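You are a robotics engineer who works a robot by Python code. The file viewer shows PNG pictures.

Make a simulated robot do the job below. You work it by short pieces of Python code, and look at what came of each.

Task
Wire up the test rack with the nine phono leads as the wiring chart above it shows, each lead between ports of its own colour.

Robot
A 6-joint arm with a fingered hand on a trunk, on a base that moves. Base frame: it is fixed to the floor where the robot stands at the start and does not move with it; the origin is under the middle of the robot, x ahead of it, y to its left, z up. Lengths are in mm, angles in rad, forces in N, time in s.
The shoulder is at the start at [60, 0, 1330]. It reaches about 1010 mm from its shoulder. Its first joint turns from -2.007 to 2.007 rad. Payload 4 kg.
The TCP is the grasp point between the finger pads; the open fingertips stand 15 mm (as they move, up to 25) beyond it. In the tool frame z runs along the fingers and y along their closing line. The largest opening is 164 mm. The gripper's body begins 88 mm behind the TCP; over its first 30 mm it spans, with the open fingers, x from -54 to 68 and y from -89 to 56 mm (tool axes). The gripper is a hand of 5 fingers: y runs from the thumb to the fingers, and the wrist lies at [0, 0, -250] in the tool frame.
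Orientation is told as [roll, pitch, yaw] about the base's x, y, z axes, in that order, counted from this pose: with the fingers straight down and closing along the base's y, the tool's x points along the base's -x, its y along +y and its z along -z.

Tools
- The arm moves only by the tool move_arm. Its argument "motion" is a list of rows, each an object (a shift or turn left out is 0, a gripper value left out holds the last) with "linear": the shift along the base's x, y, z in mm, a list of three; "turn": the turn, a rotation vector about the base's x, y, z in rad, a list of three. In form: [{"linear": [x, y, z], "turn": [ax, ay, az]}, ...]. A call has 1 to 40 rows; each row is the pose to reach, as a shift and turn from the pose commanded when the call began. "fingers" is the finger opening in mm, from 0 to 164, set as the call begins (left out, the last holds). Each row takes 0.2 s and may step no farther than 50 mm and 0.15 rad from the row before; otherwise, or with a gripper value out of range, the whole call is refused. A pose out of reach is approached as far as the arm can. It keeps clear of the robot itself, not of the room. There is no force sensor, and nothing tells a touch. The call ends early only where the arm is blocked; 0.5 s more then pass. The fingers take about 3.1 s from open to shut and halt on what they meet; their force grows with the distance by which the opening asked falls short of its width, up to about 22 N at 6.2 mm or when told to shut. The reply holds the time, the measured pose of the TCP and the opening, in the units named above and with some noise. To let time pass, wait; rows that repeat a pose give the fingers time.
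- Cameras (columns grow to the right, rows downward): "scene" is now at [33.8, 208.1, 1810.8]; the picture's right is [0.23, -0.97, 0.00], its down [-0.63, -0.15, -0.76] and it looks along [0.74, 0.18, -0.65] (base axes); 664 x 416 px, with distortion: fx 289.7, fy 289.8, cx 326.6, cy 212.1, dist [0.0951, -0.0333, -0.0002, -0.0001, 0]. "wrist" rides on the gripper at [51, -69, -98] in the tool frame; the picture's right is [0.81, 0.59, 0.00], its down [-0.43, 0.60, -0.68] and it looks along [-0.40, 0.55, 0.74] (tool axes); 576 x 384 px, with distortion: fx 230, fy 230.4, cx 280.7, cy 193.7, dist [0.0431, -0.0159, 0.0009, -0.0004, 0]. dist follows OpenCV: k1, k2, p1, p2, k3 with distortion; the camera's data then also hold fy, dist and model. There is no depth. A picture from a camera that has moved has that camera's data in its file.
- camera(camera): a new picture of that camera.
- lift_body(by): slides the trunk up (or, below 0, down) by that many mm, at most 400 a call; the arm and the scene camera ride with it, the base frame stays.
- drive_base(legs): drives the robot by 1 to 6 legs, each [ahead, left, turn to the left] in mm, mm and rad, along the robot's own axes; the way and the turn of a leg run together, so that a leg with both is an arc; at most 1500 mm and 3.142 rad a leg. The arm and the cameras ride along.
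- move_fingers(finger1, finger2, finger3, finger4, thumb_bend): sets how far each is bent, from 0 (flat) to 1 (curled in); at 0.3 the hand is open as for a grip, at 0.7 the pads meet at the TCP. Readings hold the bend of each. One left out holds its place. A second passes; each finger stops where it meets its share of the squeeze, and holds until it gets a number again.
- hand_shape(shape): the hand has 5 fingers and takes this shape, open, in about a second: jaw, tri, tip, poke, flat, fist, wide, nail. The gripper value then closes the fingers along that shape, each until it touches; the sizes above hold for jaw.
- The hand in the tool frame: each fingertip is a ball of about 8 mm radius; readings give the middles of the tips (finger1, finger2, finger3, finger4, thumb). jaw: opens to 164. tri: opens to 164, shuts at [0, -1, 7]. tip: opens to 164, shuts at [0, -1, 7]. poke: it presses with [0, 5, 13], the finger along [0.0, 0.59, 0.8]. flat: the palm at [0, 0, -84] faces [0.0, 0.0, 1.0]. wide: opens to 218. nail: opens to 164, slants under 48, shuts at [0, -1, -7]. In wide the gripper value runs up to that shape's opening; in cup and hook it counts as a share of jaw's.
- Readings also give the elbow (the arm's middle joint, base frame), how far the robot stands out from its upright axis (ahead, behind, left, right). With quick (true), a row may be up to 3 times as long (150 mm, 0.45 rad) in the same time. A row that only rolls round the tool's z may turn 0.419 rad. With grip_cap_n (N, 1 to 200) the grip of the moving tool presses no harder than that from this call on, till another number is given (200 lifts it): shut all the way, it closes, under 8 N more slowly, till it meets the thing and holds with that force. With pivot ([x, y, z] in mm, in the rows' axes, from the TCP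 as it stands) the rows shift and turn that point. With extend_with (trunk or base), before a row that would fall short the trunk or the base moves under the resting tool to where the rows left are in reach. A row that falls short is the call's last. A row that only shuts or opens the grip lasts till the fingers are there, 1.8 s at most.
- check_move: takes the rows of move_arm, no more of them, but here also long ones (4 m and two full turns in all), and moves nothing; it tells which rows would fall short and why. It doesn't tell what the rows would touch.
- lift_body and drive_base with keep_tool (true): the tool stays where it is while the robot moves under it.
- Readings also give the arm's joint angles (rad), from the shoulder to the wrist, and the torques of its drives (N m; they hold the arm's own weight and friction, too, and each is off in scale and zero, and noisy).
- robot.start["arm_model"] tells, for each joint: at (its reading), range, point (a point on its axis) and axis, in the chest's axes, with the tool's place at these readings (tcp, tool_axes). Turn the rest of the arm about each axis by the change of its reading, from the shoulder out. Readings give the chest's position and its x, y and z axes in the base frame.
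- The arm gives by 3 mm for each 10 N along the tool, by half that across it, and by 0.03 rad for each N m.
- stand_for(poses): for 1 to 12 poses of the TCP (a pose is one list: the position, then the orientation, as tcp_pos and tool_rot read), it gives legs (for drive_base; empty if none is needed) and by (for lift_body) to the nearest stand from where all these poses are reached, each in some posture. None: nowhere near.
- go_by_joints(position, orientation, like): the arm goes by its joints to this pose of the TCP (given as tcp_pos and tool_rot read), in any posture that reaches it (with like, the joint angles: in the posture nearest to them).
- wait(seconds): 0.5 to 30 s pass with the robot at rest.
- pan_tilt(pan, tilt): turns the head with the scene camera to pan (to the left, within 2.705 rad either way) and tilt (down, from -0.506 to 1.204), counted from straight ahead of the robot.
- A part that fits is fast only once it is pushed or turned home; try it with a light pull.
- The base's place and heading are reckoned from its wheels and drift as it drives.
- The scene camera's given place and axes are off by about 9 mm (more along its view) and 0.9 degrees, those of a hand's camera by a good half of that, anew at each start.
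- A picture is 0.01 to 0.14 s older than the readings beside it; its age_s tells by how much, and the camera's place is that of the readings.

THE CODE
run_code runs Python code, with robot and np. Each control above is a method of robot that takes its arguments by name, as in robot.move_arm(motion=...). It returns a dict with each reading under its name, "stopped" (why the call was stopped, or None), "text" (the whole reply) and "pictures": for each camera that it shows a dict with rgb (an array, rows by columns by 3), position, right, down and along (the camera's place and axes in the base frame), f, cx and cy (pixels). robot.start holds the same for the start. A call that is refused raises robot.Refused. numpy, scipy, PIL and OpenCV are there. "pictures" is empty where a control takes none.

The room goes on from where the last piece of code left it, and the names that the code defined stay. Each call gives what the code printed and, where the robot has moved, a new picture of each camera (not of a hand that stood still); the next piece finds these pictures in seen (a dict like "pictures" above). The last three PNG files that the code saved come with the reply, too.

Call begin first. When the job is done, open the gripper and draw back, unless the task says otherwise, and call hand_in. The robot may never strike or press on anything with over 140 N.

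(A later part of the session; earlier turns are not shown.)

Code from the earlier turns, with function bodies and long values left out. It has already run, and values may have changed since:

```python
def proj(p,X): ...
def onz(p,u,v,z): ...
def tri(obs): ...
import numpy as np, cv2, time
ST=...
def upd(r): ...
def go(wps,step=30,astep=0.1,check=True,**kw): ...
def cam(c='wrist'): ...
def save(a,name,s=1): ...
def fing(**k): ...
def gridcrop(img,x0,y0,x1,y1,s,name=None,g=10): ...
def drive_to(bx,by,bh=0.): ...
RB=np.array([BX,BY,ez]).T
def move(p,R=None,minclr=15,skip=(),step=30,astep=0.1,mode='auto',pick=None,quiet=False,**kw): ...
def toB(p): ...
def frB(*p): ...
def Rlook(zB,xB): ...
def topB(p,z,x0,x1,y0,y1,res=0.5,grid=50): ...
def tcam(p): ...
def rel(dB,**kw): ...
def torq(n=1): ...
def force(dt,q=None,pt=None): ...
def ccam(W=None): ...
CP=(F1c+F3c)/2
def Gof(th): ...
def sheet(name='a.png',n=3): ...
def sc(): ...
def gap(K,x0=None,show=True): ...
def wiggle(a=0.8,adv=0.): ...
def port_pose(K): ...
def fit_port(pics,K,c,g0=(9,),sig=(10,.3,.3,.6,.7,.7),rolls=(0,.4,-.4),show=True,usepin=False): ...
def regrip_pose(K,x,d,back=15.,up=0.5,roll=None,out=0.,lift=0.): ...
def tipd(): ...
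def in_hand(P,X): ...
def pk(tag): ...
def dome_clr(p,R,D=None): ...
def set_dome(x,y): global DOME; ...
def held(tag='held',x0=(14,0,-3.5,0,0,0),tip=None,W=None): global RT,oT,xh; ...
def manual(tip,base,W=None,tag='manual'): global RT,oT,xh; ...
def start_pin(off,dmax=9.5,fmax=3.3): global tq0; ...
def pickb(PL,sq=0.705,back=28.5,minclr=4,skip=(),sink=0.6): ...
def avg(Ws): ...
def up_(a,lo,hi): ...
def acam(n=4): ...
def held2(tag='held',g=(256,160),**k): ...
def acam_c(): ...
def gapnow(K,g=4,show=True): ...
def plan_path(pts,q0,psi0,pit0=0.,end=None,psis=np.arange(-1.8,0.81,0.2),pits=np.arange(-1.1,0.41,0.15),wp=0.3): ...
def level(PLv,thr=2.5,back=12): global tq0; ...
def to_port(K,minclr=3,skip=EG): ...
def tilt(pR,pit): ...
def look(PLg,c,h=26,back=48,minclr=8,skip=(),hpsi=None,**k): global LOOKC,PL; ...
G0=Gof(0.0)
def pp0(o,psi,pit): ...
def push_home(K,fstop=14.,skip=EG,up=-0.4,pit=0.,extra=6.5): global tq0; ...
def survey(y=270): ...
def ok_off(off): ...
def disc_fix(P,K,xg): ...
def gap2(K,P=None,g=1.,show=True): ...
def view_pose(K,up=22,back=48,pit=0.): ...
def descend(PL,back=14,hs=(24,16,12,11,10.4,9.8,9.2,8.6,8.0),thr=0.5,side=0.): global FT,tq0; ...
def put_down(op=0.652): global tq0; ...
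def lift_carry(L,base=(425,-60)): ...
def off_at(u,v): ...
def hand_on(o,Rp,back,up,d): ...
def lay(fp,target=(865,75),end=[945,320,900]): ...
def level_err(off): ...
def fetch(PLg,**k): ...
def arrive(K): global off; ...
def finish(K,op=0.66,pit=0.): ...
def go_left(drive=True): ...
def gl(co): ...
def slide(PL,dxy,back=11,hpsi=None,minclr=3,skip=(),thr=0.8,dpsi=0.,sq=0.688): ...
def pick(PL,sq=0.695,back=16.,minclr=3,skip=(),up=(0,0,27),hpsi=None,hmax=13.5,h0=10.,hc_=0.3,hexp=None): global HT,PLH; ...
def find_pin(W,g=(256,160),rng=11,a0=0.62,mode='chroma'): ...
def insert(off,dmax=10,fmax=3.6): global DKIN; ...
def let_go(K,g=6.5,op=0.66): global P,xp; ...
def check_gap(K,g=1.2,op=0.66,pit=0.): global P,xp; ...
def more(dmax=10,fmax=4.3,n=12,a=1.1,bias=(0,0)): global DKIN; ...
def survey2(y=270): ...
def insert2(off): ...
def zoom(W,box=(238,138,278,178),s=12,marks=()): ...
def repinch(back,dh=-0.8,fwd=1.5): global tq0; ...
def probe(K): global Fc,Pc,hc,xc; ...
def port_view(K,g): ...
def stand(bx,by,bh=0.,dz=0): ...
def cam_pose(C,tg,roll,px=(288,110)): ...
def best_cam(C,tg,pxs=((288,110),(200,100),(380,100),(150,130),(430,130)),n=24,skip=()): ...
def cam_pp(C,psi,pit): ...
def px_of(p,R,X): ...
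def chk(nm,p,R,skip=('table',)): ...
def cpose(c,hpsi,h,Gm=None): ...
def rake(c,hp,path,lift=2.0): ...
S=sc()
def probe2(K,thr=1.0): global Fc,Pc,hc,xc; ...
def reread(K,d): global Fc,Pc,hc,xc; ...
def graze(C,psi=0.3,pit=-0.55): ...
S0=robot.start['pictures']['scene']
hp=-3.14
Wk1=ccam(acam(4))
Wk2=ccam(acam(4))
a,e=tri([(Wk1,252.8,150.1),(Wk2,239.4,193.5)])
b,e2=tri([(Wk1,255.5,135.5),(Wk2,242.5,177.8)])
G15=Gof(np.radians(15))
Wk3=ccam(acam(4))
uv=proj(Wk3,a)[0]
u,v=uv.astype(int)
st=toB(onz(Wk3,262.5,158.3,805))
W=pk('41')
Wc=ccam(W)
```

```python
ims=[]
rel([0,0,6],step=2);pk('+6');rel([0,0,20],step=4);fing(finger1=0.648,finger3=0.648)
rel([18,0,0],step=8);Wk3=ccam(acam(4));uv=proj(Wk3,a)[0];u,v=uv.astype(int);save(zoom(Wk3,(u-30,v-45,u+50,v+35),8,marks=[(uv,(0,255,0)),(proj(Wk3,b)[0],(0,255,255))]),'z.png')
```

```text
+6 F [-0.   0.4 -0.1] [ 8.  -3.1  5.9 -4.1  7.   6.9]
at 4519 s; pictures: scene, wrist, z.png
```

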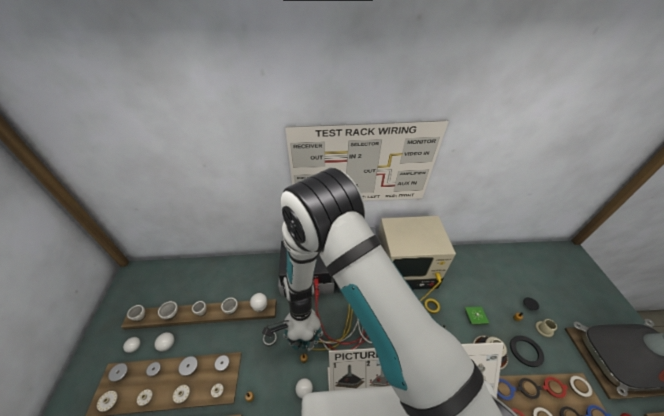

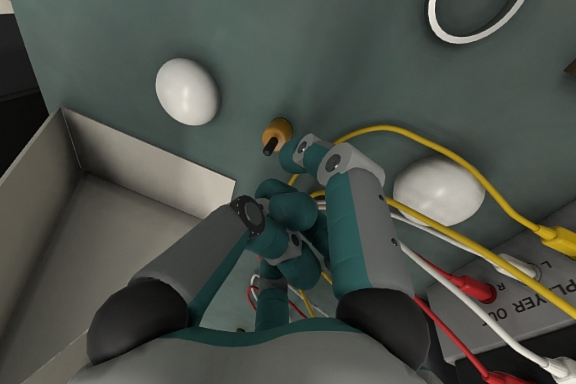

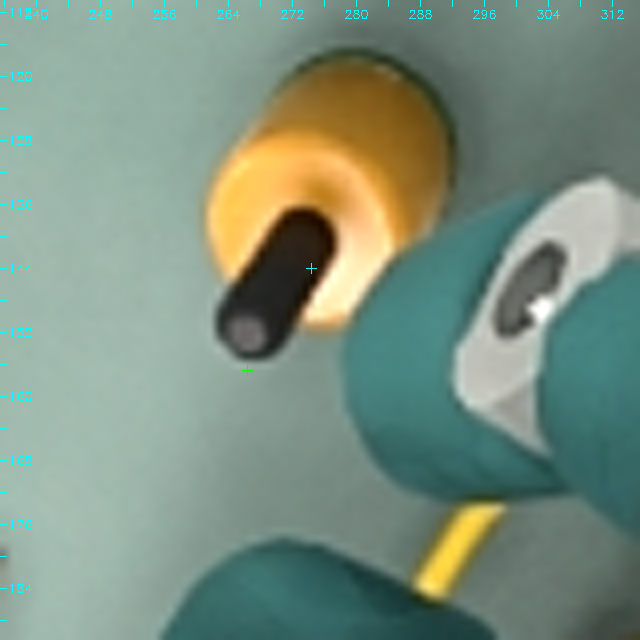

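```python
st=toB(onz(Wk3,266.3,151.8,805));print(st)
rel([0,0,60],step=15);move(*cpose((815,440),hp,260,G15),minclr=12)
drive_to(362,189,0)
move(*cpose((800,440),hp,250,G0),minclr=20)
upd(robot.hand_shape(shape='jaw'));upd(robot.wait(seconds=1.0));print(ST.tips)
r=upd(robot.move_arm(motion=[{}]*14,fingers=42));upd(robot.wait(seconds=1.0));print(ST.tips,ST.r['bend'],ST.r['gripper_width'],ST.q)
chk('pinch',*cpose(st[:2],hp,14,G0),skip=('table','knob'))
```

```text
[769.481 435.245 806.309]
move [ 812.3  440.  1027.5] {'err': 0.0, 'step': 0.06, 'clr': (73.8, 'sign', 0), 'q': array([-0.538,  0.521,  2.048,  0.192,  0.805,  1.033])}
base [357.97  194.803   0.02 ] None
move [ 795.5  440.  1016.5] {'err': 0.0, 'step': 0.09, 'clr': (68.2, 'sign', 10), 'q': array([-0.555,  0.503,  2.09 ,  0.002,  0.548,  1.197])}
[[ 85.3 -28.1   6.6]
 [ 53.   72.1   7.5]
 [-53.7  72.1   7.7]
 [-84.5 -27.8   7.1]
 [  0.3 -89.8   6.3]]
[[ 26.9  -9.5   6.5]
 [ 16.7  23.8   6.9]
 [-16.7  22.1   5.7]
 [-26.7  -9.    5.9]
 [  0.2 -28.5   7.2]] [0.6, 0.6, 0.6, 0.6, 0.6] 41.8 [-0.557  0.501  2.087  0.003  0.552  1.199]
pinch [(array([-0.59,  1.1 ,  1.92,  0.01,  0.12,  1.22]), (16.8, 'eggsm', 10))]
at 4534 s; pictures: scene, wrist
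```

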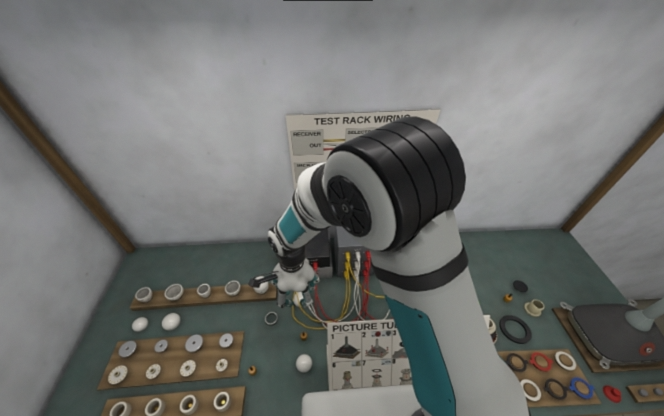

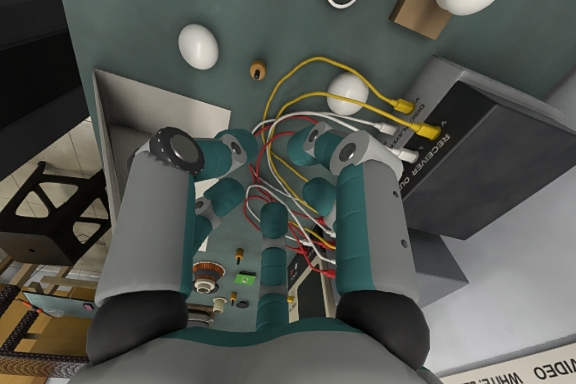

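```python
Rk=ST.cmdR.copy();print((RB.T@Rk).round(2))
def kp(xy,h_): return frB([xy[0],xy[1],760+h_+6.5]),Rk
go([kp((772,436),140)],step=15);go([kp((772,436),72)],step=10)
Wk=ccam(acam(4));uv=proj(Wk,frB([769.5,435.2,805]))[0];print(uv,ST.q);u,v=uv.astype(int);save(zoom(Wk,(u-40,v-50,u+40,v+30),8,marks=[(uv,(0,255,0))]),'z.png')
```

```text
[[ 0.59  0.81 -0.  ]
 [ 0.81 -0.59  0.  ]
 [-0.    0.   -1.  ]]
[270.911 159.12 ] [-0.576  0.937  2.     0.007  0.204  1.215]
at 4538 s; pictures: scene, wrist, z.png
```

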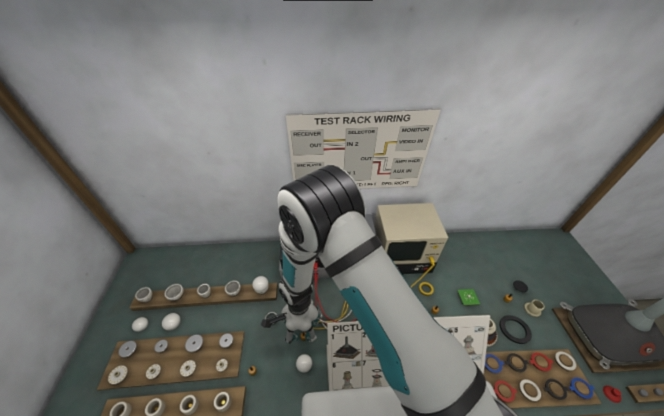

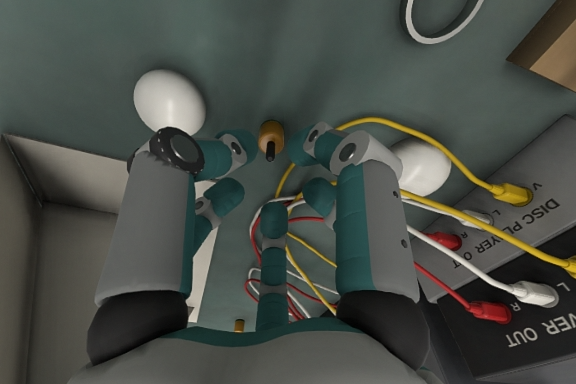

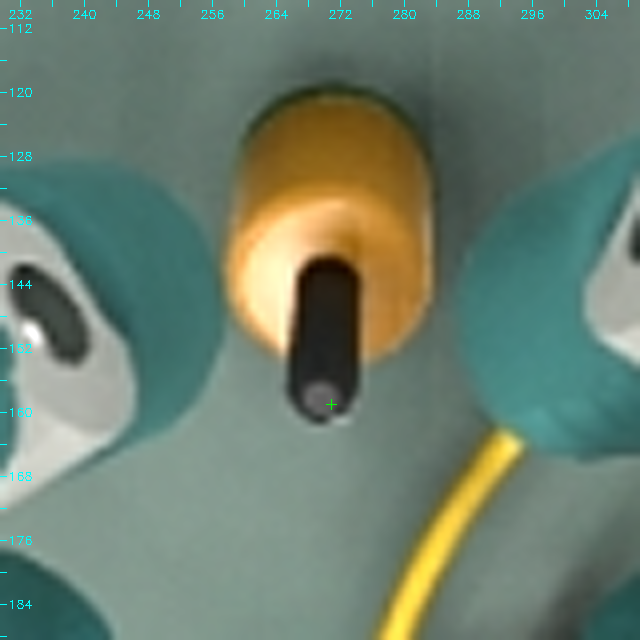

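```python
ims=[];kxy=toB(onz(Wk,269.6,158.2,804))[:2];print(kxy)
def big(tag):
    W=cam();a_=gridcrop(W['rgb'],200,110,360,250,3);cv2.putText(a_,str(tag),(30,a_.shape[0]-8),0,.6,(255,255,255),1);ims.append(a_)
go([kp(kxy,56)],step=6);tq0=torq(2)
for h_ in (44,34,26,20,15.5):
    go([kp(kxy,h_)],step=4);F=force(torq(1)-tq0);print(h_,F.round(1))
    if h_ in (34,20,15.5):big(h_)
    if np.abs(F).max()>1.6:break
sheet(n=3)
```

```text
[768.324 435.876]
44 [ 0.7 -1.3 -0.4]
34 [ 0.2 -0.  -1.3]
26 [ 0.   0.2 -1.3]
20 [ 0.2 -0.  -0.5]
15.5 [ 0.3 -0.1 -1.5]
at 4547 s; pictures: scene, wrist, a.png
```

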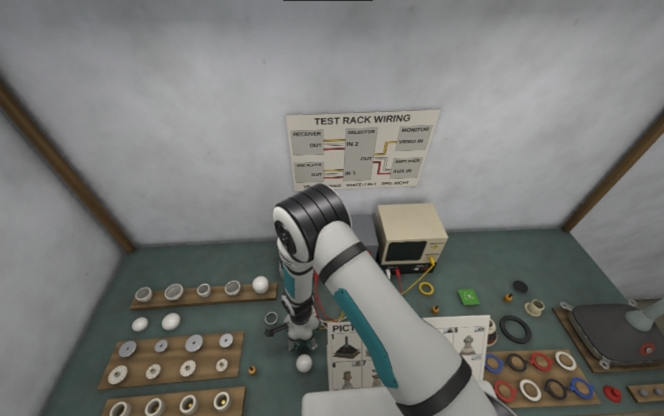

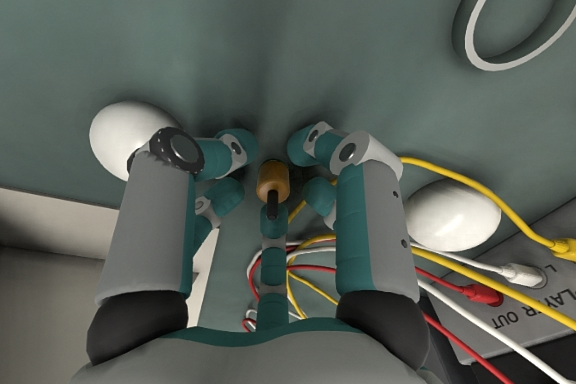

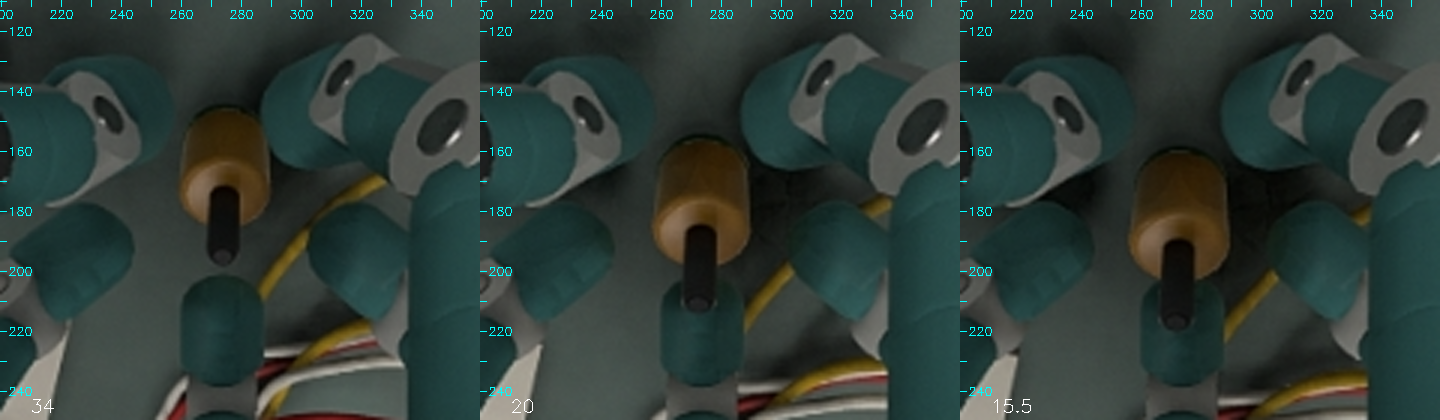

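```python
ims=[]
r=upd(robot.move_arm(motion=[{}]*4,fingers=12,grip_cap_n=4));upd(robot.wait(seconds=1.5));big('shut');print(ST.tips,ST.r['gripper_width'],force(ST.tq-tq0).round(1))
rel([0,0,3],step=2);torq();big('up');print(ST.r['gripper_width'],force(ST.tq-tq0).round(1));sheet(n=3)
```

```text
[[ 15.5  -5.4   5.5]
 [  8.9  12.9   6.5]
 [ -9.7  14.4   5.6]
 [-15.9  -6.4   5.9]
 [  0.6 -14.5   5. ]] 17.8 [ 0.5 -0.6 -0.9]
17.8 [-0.1  0.2  0.1]
at 4551 s; pictures: scene, wrist, a.png
```

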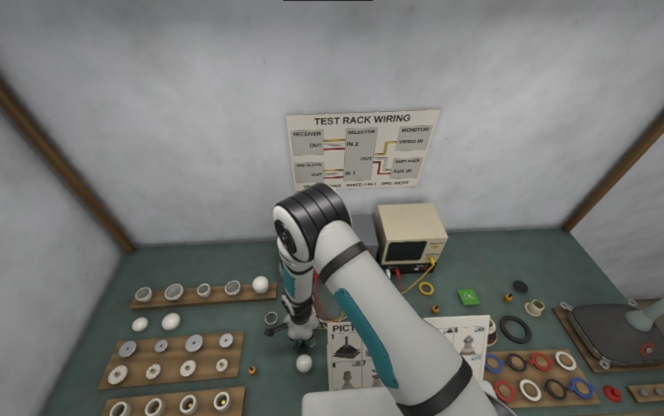

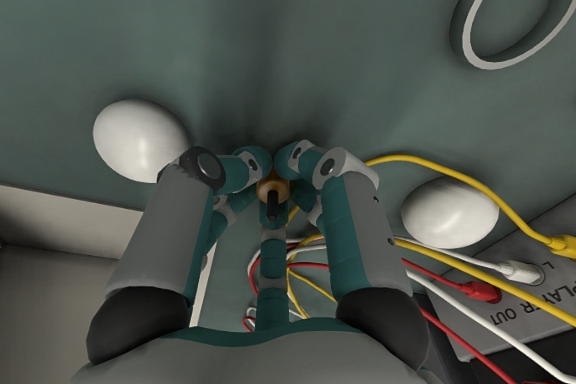

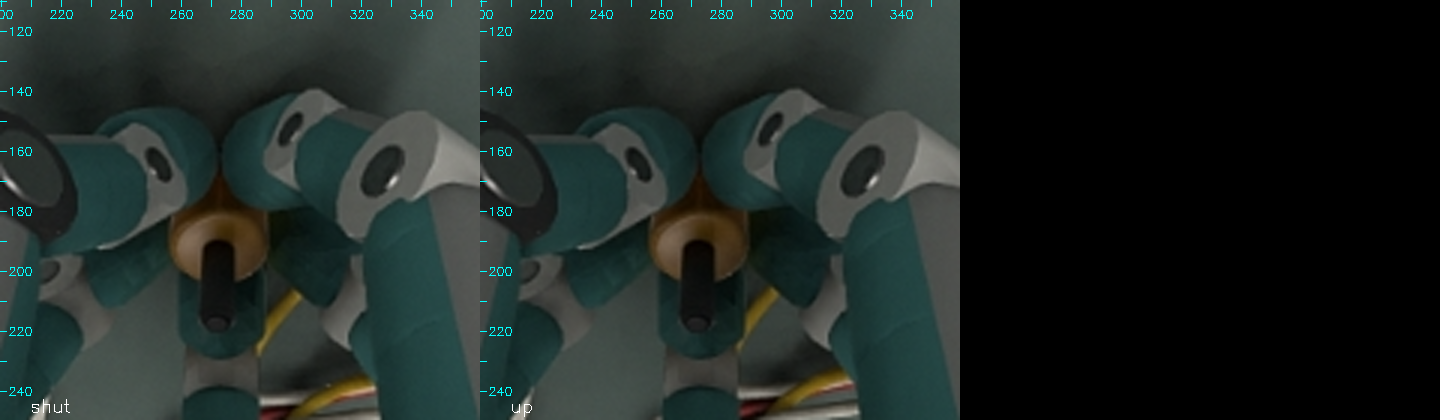

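```python
ims=[]
rel([17.5,-8,0],step=3);tq0=torq(2);big('moved')
for i in range(6):
    rel([0,0,-0.75],step=1);F=force(torq(1)-tq0);print(round(0.75*(i+1),2),F.round(1))
    if F[2]>0.7 and i>=2:break
    if i>=4:break
big('down')
upd(robot.move_arm(motion=[{}]*5,fingers=42));upd(robot.wait(seconds=1.0));big('open')
rel([0,0,20],step=4);rel([0,0,40],step=8);big('clear');sheet(n=4)
```

```text
0.75 [-0.1 -0.  -0.8]
1.5 [ 0.1 -0.  -0.6]
2.25 [ 0.2 -0.2 -0.2]
3.0 [ 0.3 -0.5  0.1]
3.75 [0.2 0.  1.8]
at 4564 s; pictures: scene, wrist, a.png
```

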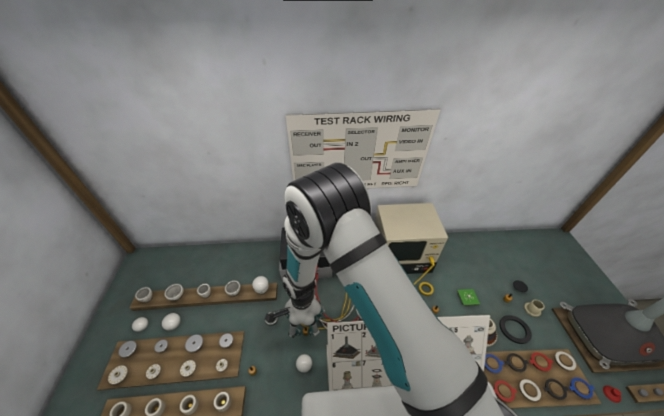

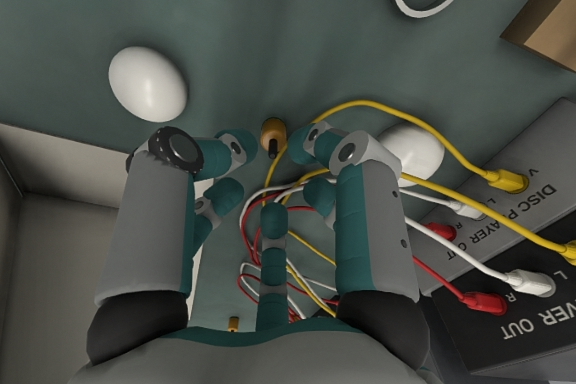

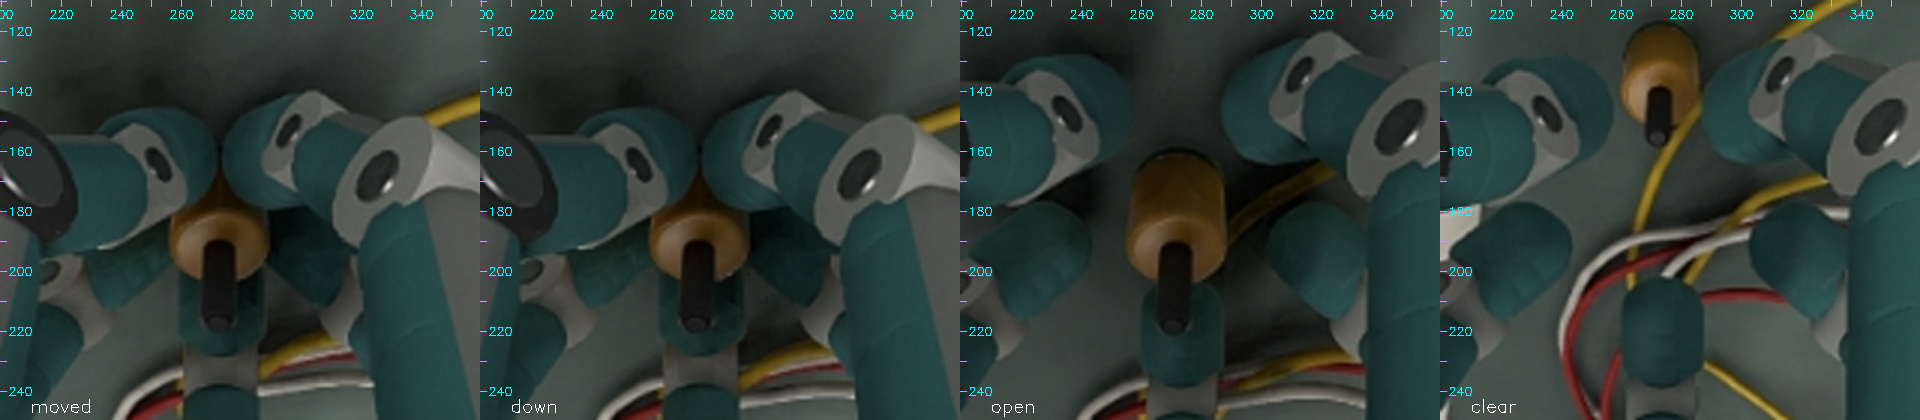

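```python
rel([10,0,120],step=20);rel([20,0,120],step=25)
move(frB(860,400,1090),Rlook((-0.35,0,-1),(-0.6,0.8,0)),minclr=25)
W=ccam(acam(4));save(topB(W,764,700,1000,130,600,0.4,20),'b.png')
move(frB(860,-330,1250),Rlook((0,0,-1),(-0.6,0.8,0)),minclr=40)
upd(robot.pan_tilt(pan=0.0,tilt=0.72));S=avg([robot.camera(camera='scene')['pictures']['scene'] for i in range(4)])
u,v=proj(sc(),frB([989,230,900]))[0].astype(int);print(u,v)
save(cv2.resize(S['rgb'][max(0,v-175):v+110,u-150:u+150],None,fx=4,fy=4,interpolation=cv2.INTER_CUBIC),'c.png')
```

```text
move [ 860.  400. 1090.] {'err': 0.0, 'step': 0.15, 'clr': (125.8, 'sign', 10), 'q': array([-0.352,  0.614,  1.688,  0.132,  1.158, -0.319])}
Traceback (most recent call last):
  File "code371", line 4, in <module>
    move(frB(860,-330,1250),Rlook((0,0,-1),(-0.6,0.8,0)),minclr=40)
    ~~~~^^^^^^^^^^^^^^^^^^^^^^^^^^^^^^^^^^^^^^^^^^^^^^^^^^^^^^^^^^^
RuntimeError: unreachable
at 4571 s; pictures: scene, wrist, b.png
```

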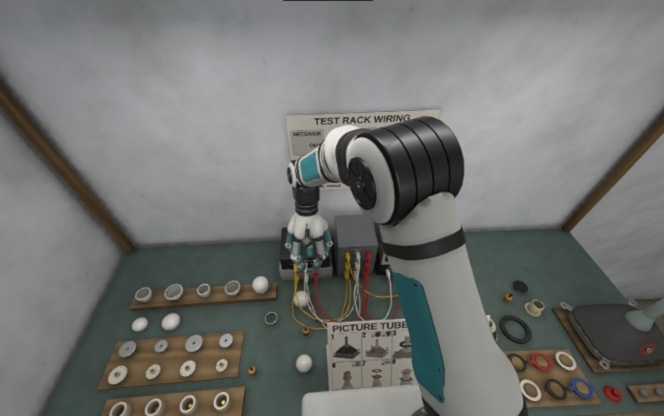

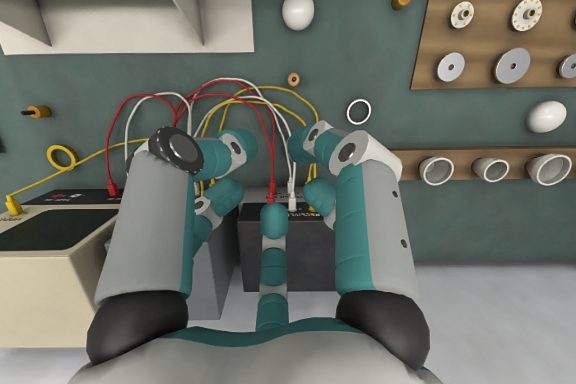

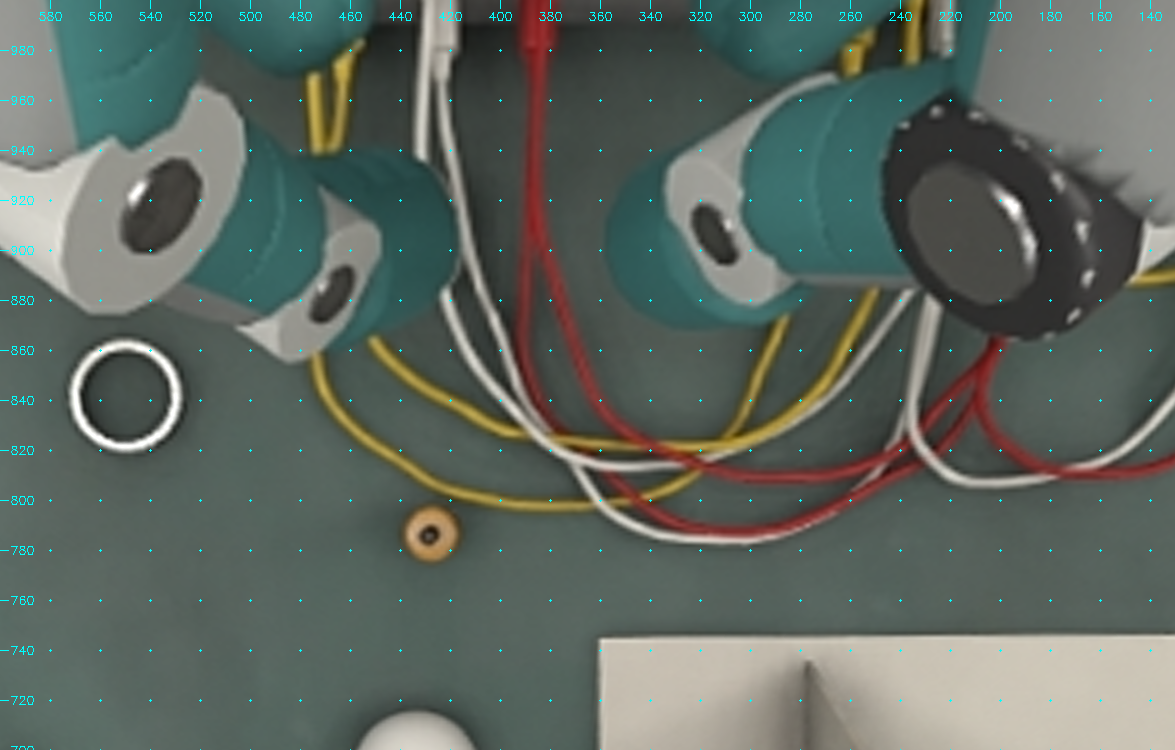

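```python
rel([0,0,80],step=25)
upd(robot.move_arm(motion=[{}]*9,fingers=150,grip_cap_n=200))
move(frB(720,-160,1180),Rlook((0,0,-1),(-0.6,0.8,0)),minclr=60)
upd(robot.pan_tilt(pan=0.0,tilt=0.72));S=avg([robot.camera(camera='scene')['pictures']['scene'] for i in range(4)])
u,v=proj(sc(),frB([989,230,900]))[0].astype(int);print(u,v)
save(cv2.resize(S['rgb'][max(0,v-150):v+110,u-130:u+130],None,fx=4.5,fy=4.5,interpolation=cv2.INTER_CUBIC),'c.png')
```

```text
move [ 720. -160. 1180.] {'err': 0.0, 'step': 0.08, 'clr': (135.3, 'lamp', 'arm'), 'q': array([ 0.89 ,  0.226,  1.976,  0.001,  0.941, -1.517])}
377 285
at 4583 s; pictures: scene, wrist, c.png
```

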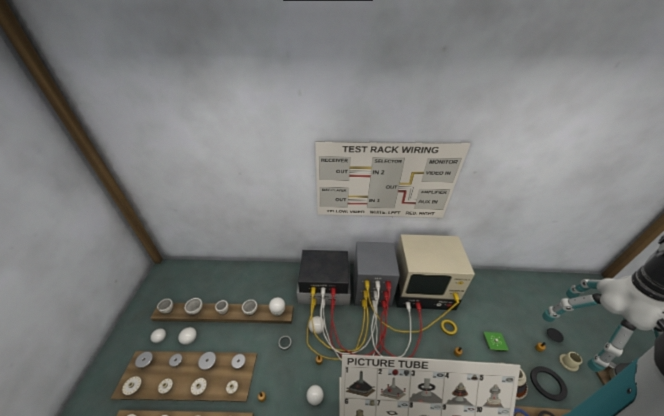

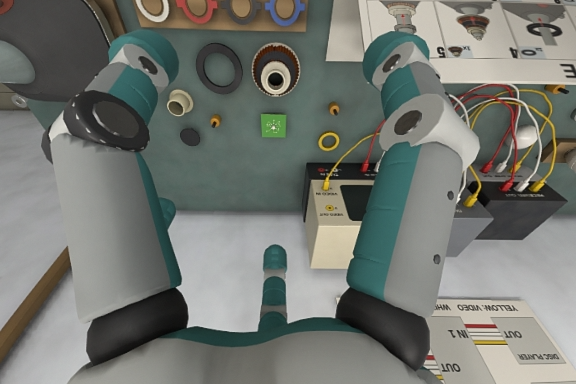

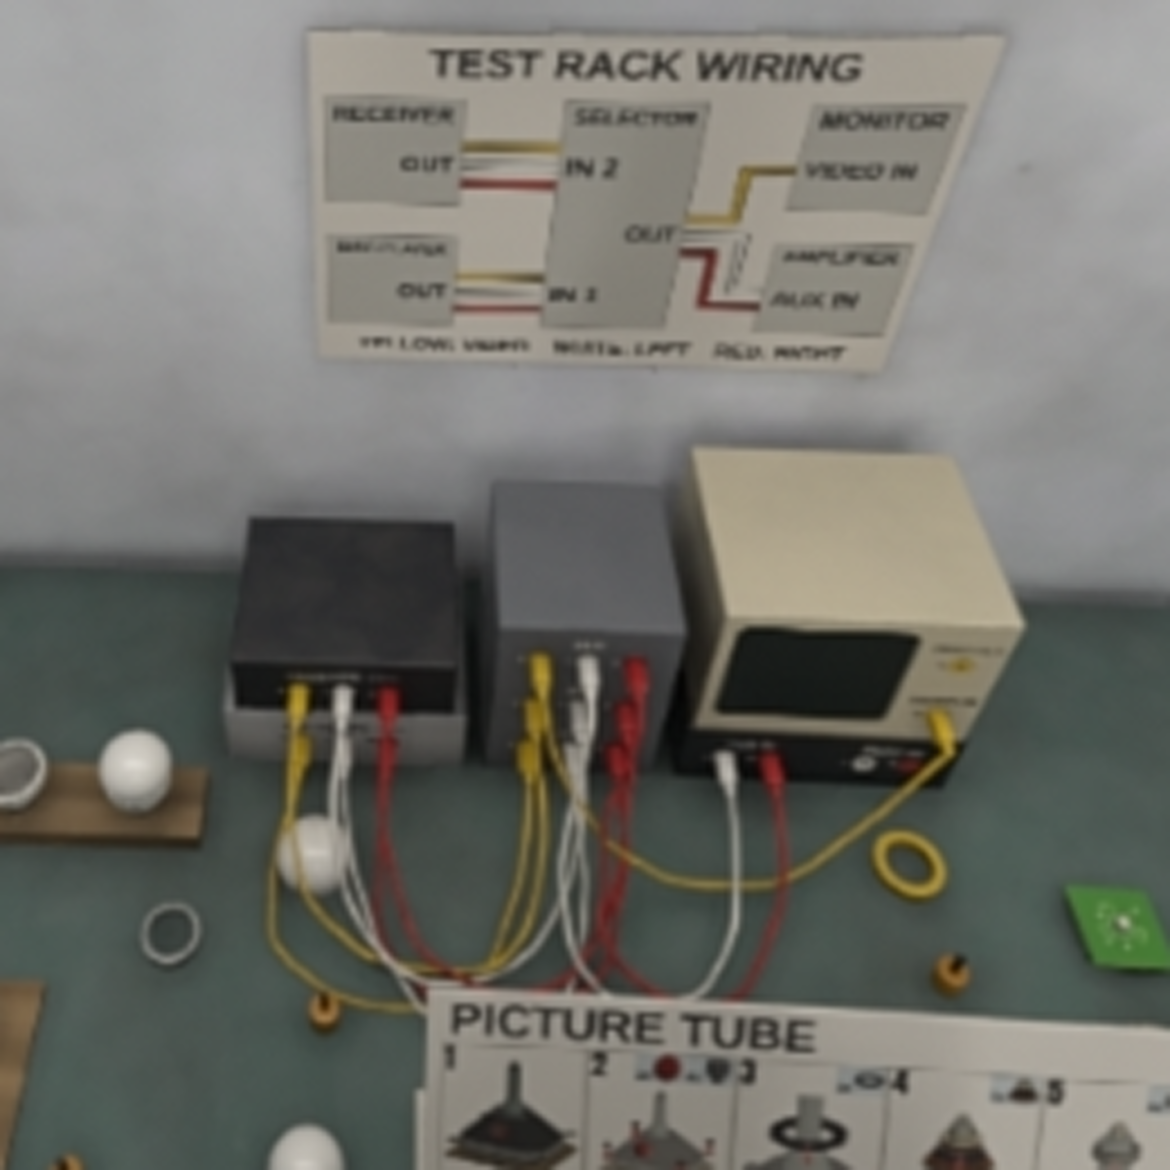

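```python
S1=sc();upd(robot.wait(seconds=15));S2=sc()
d=np.abs(cv2.GaussianBlur(S1['rgb'].astype(np.float32),(0,0),1.5)-cv2.GaussianBlur(S2['rgb'].astype(np.float32),(0,0),1.5)).max(2);print('max change',d[230:380,290:480].max().round(1),'width',ST.r['gripper_width'],toB(ST.p).round())
save(np.vstack([topB(S0,765,620,1250,-560,1000,1.3,100),topB(S2,765,580,1210,-510,1050,1.3,100)]),'b.png')
```

```text
max change 4.8 width 148.6 [ 723. -157. 1181.]
at 4598 s; pictures: scene, wrist, b.png
```

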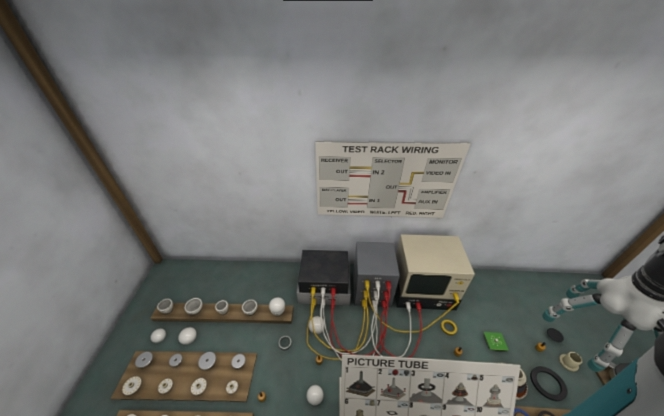

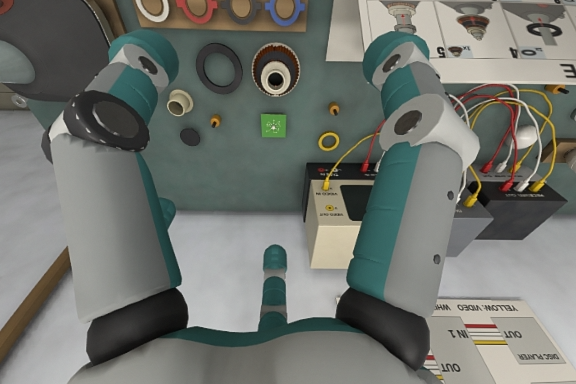

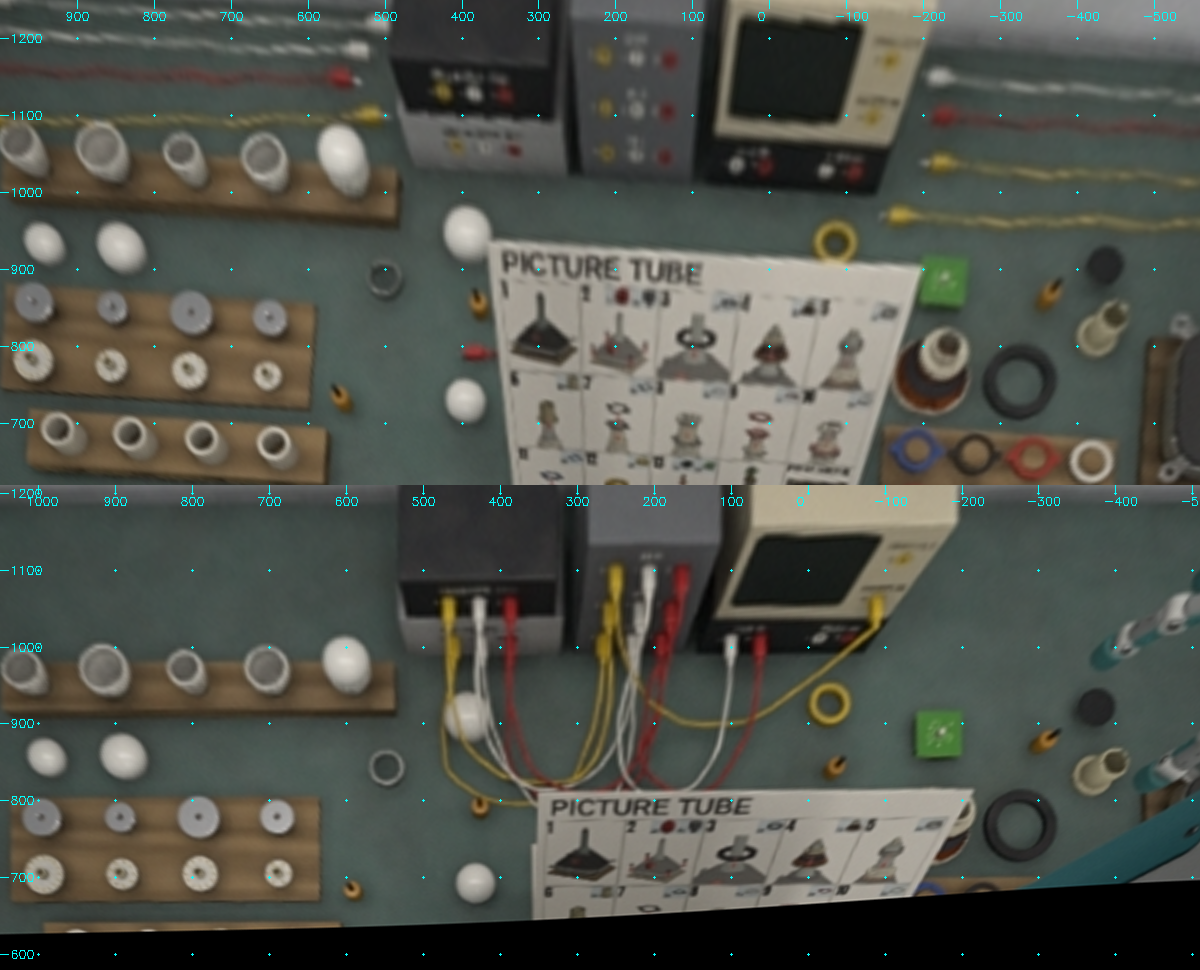

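Request:
hand_in()

```text
Handed in.
```

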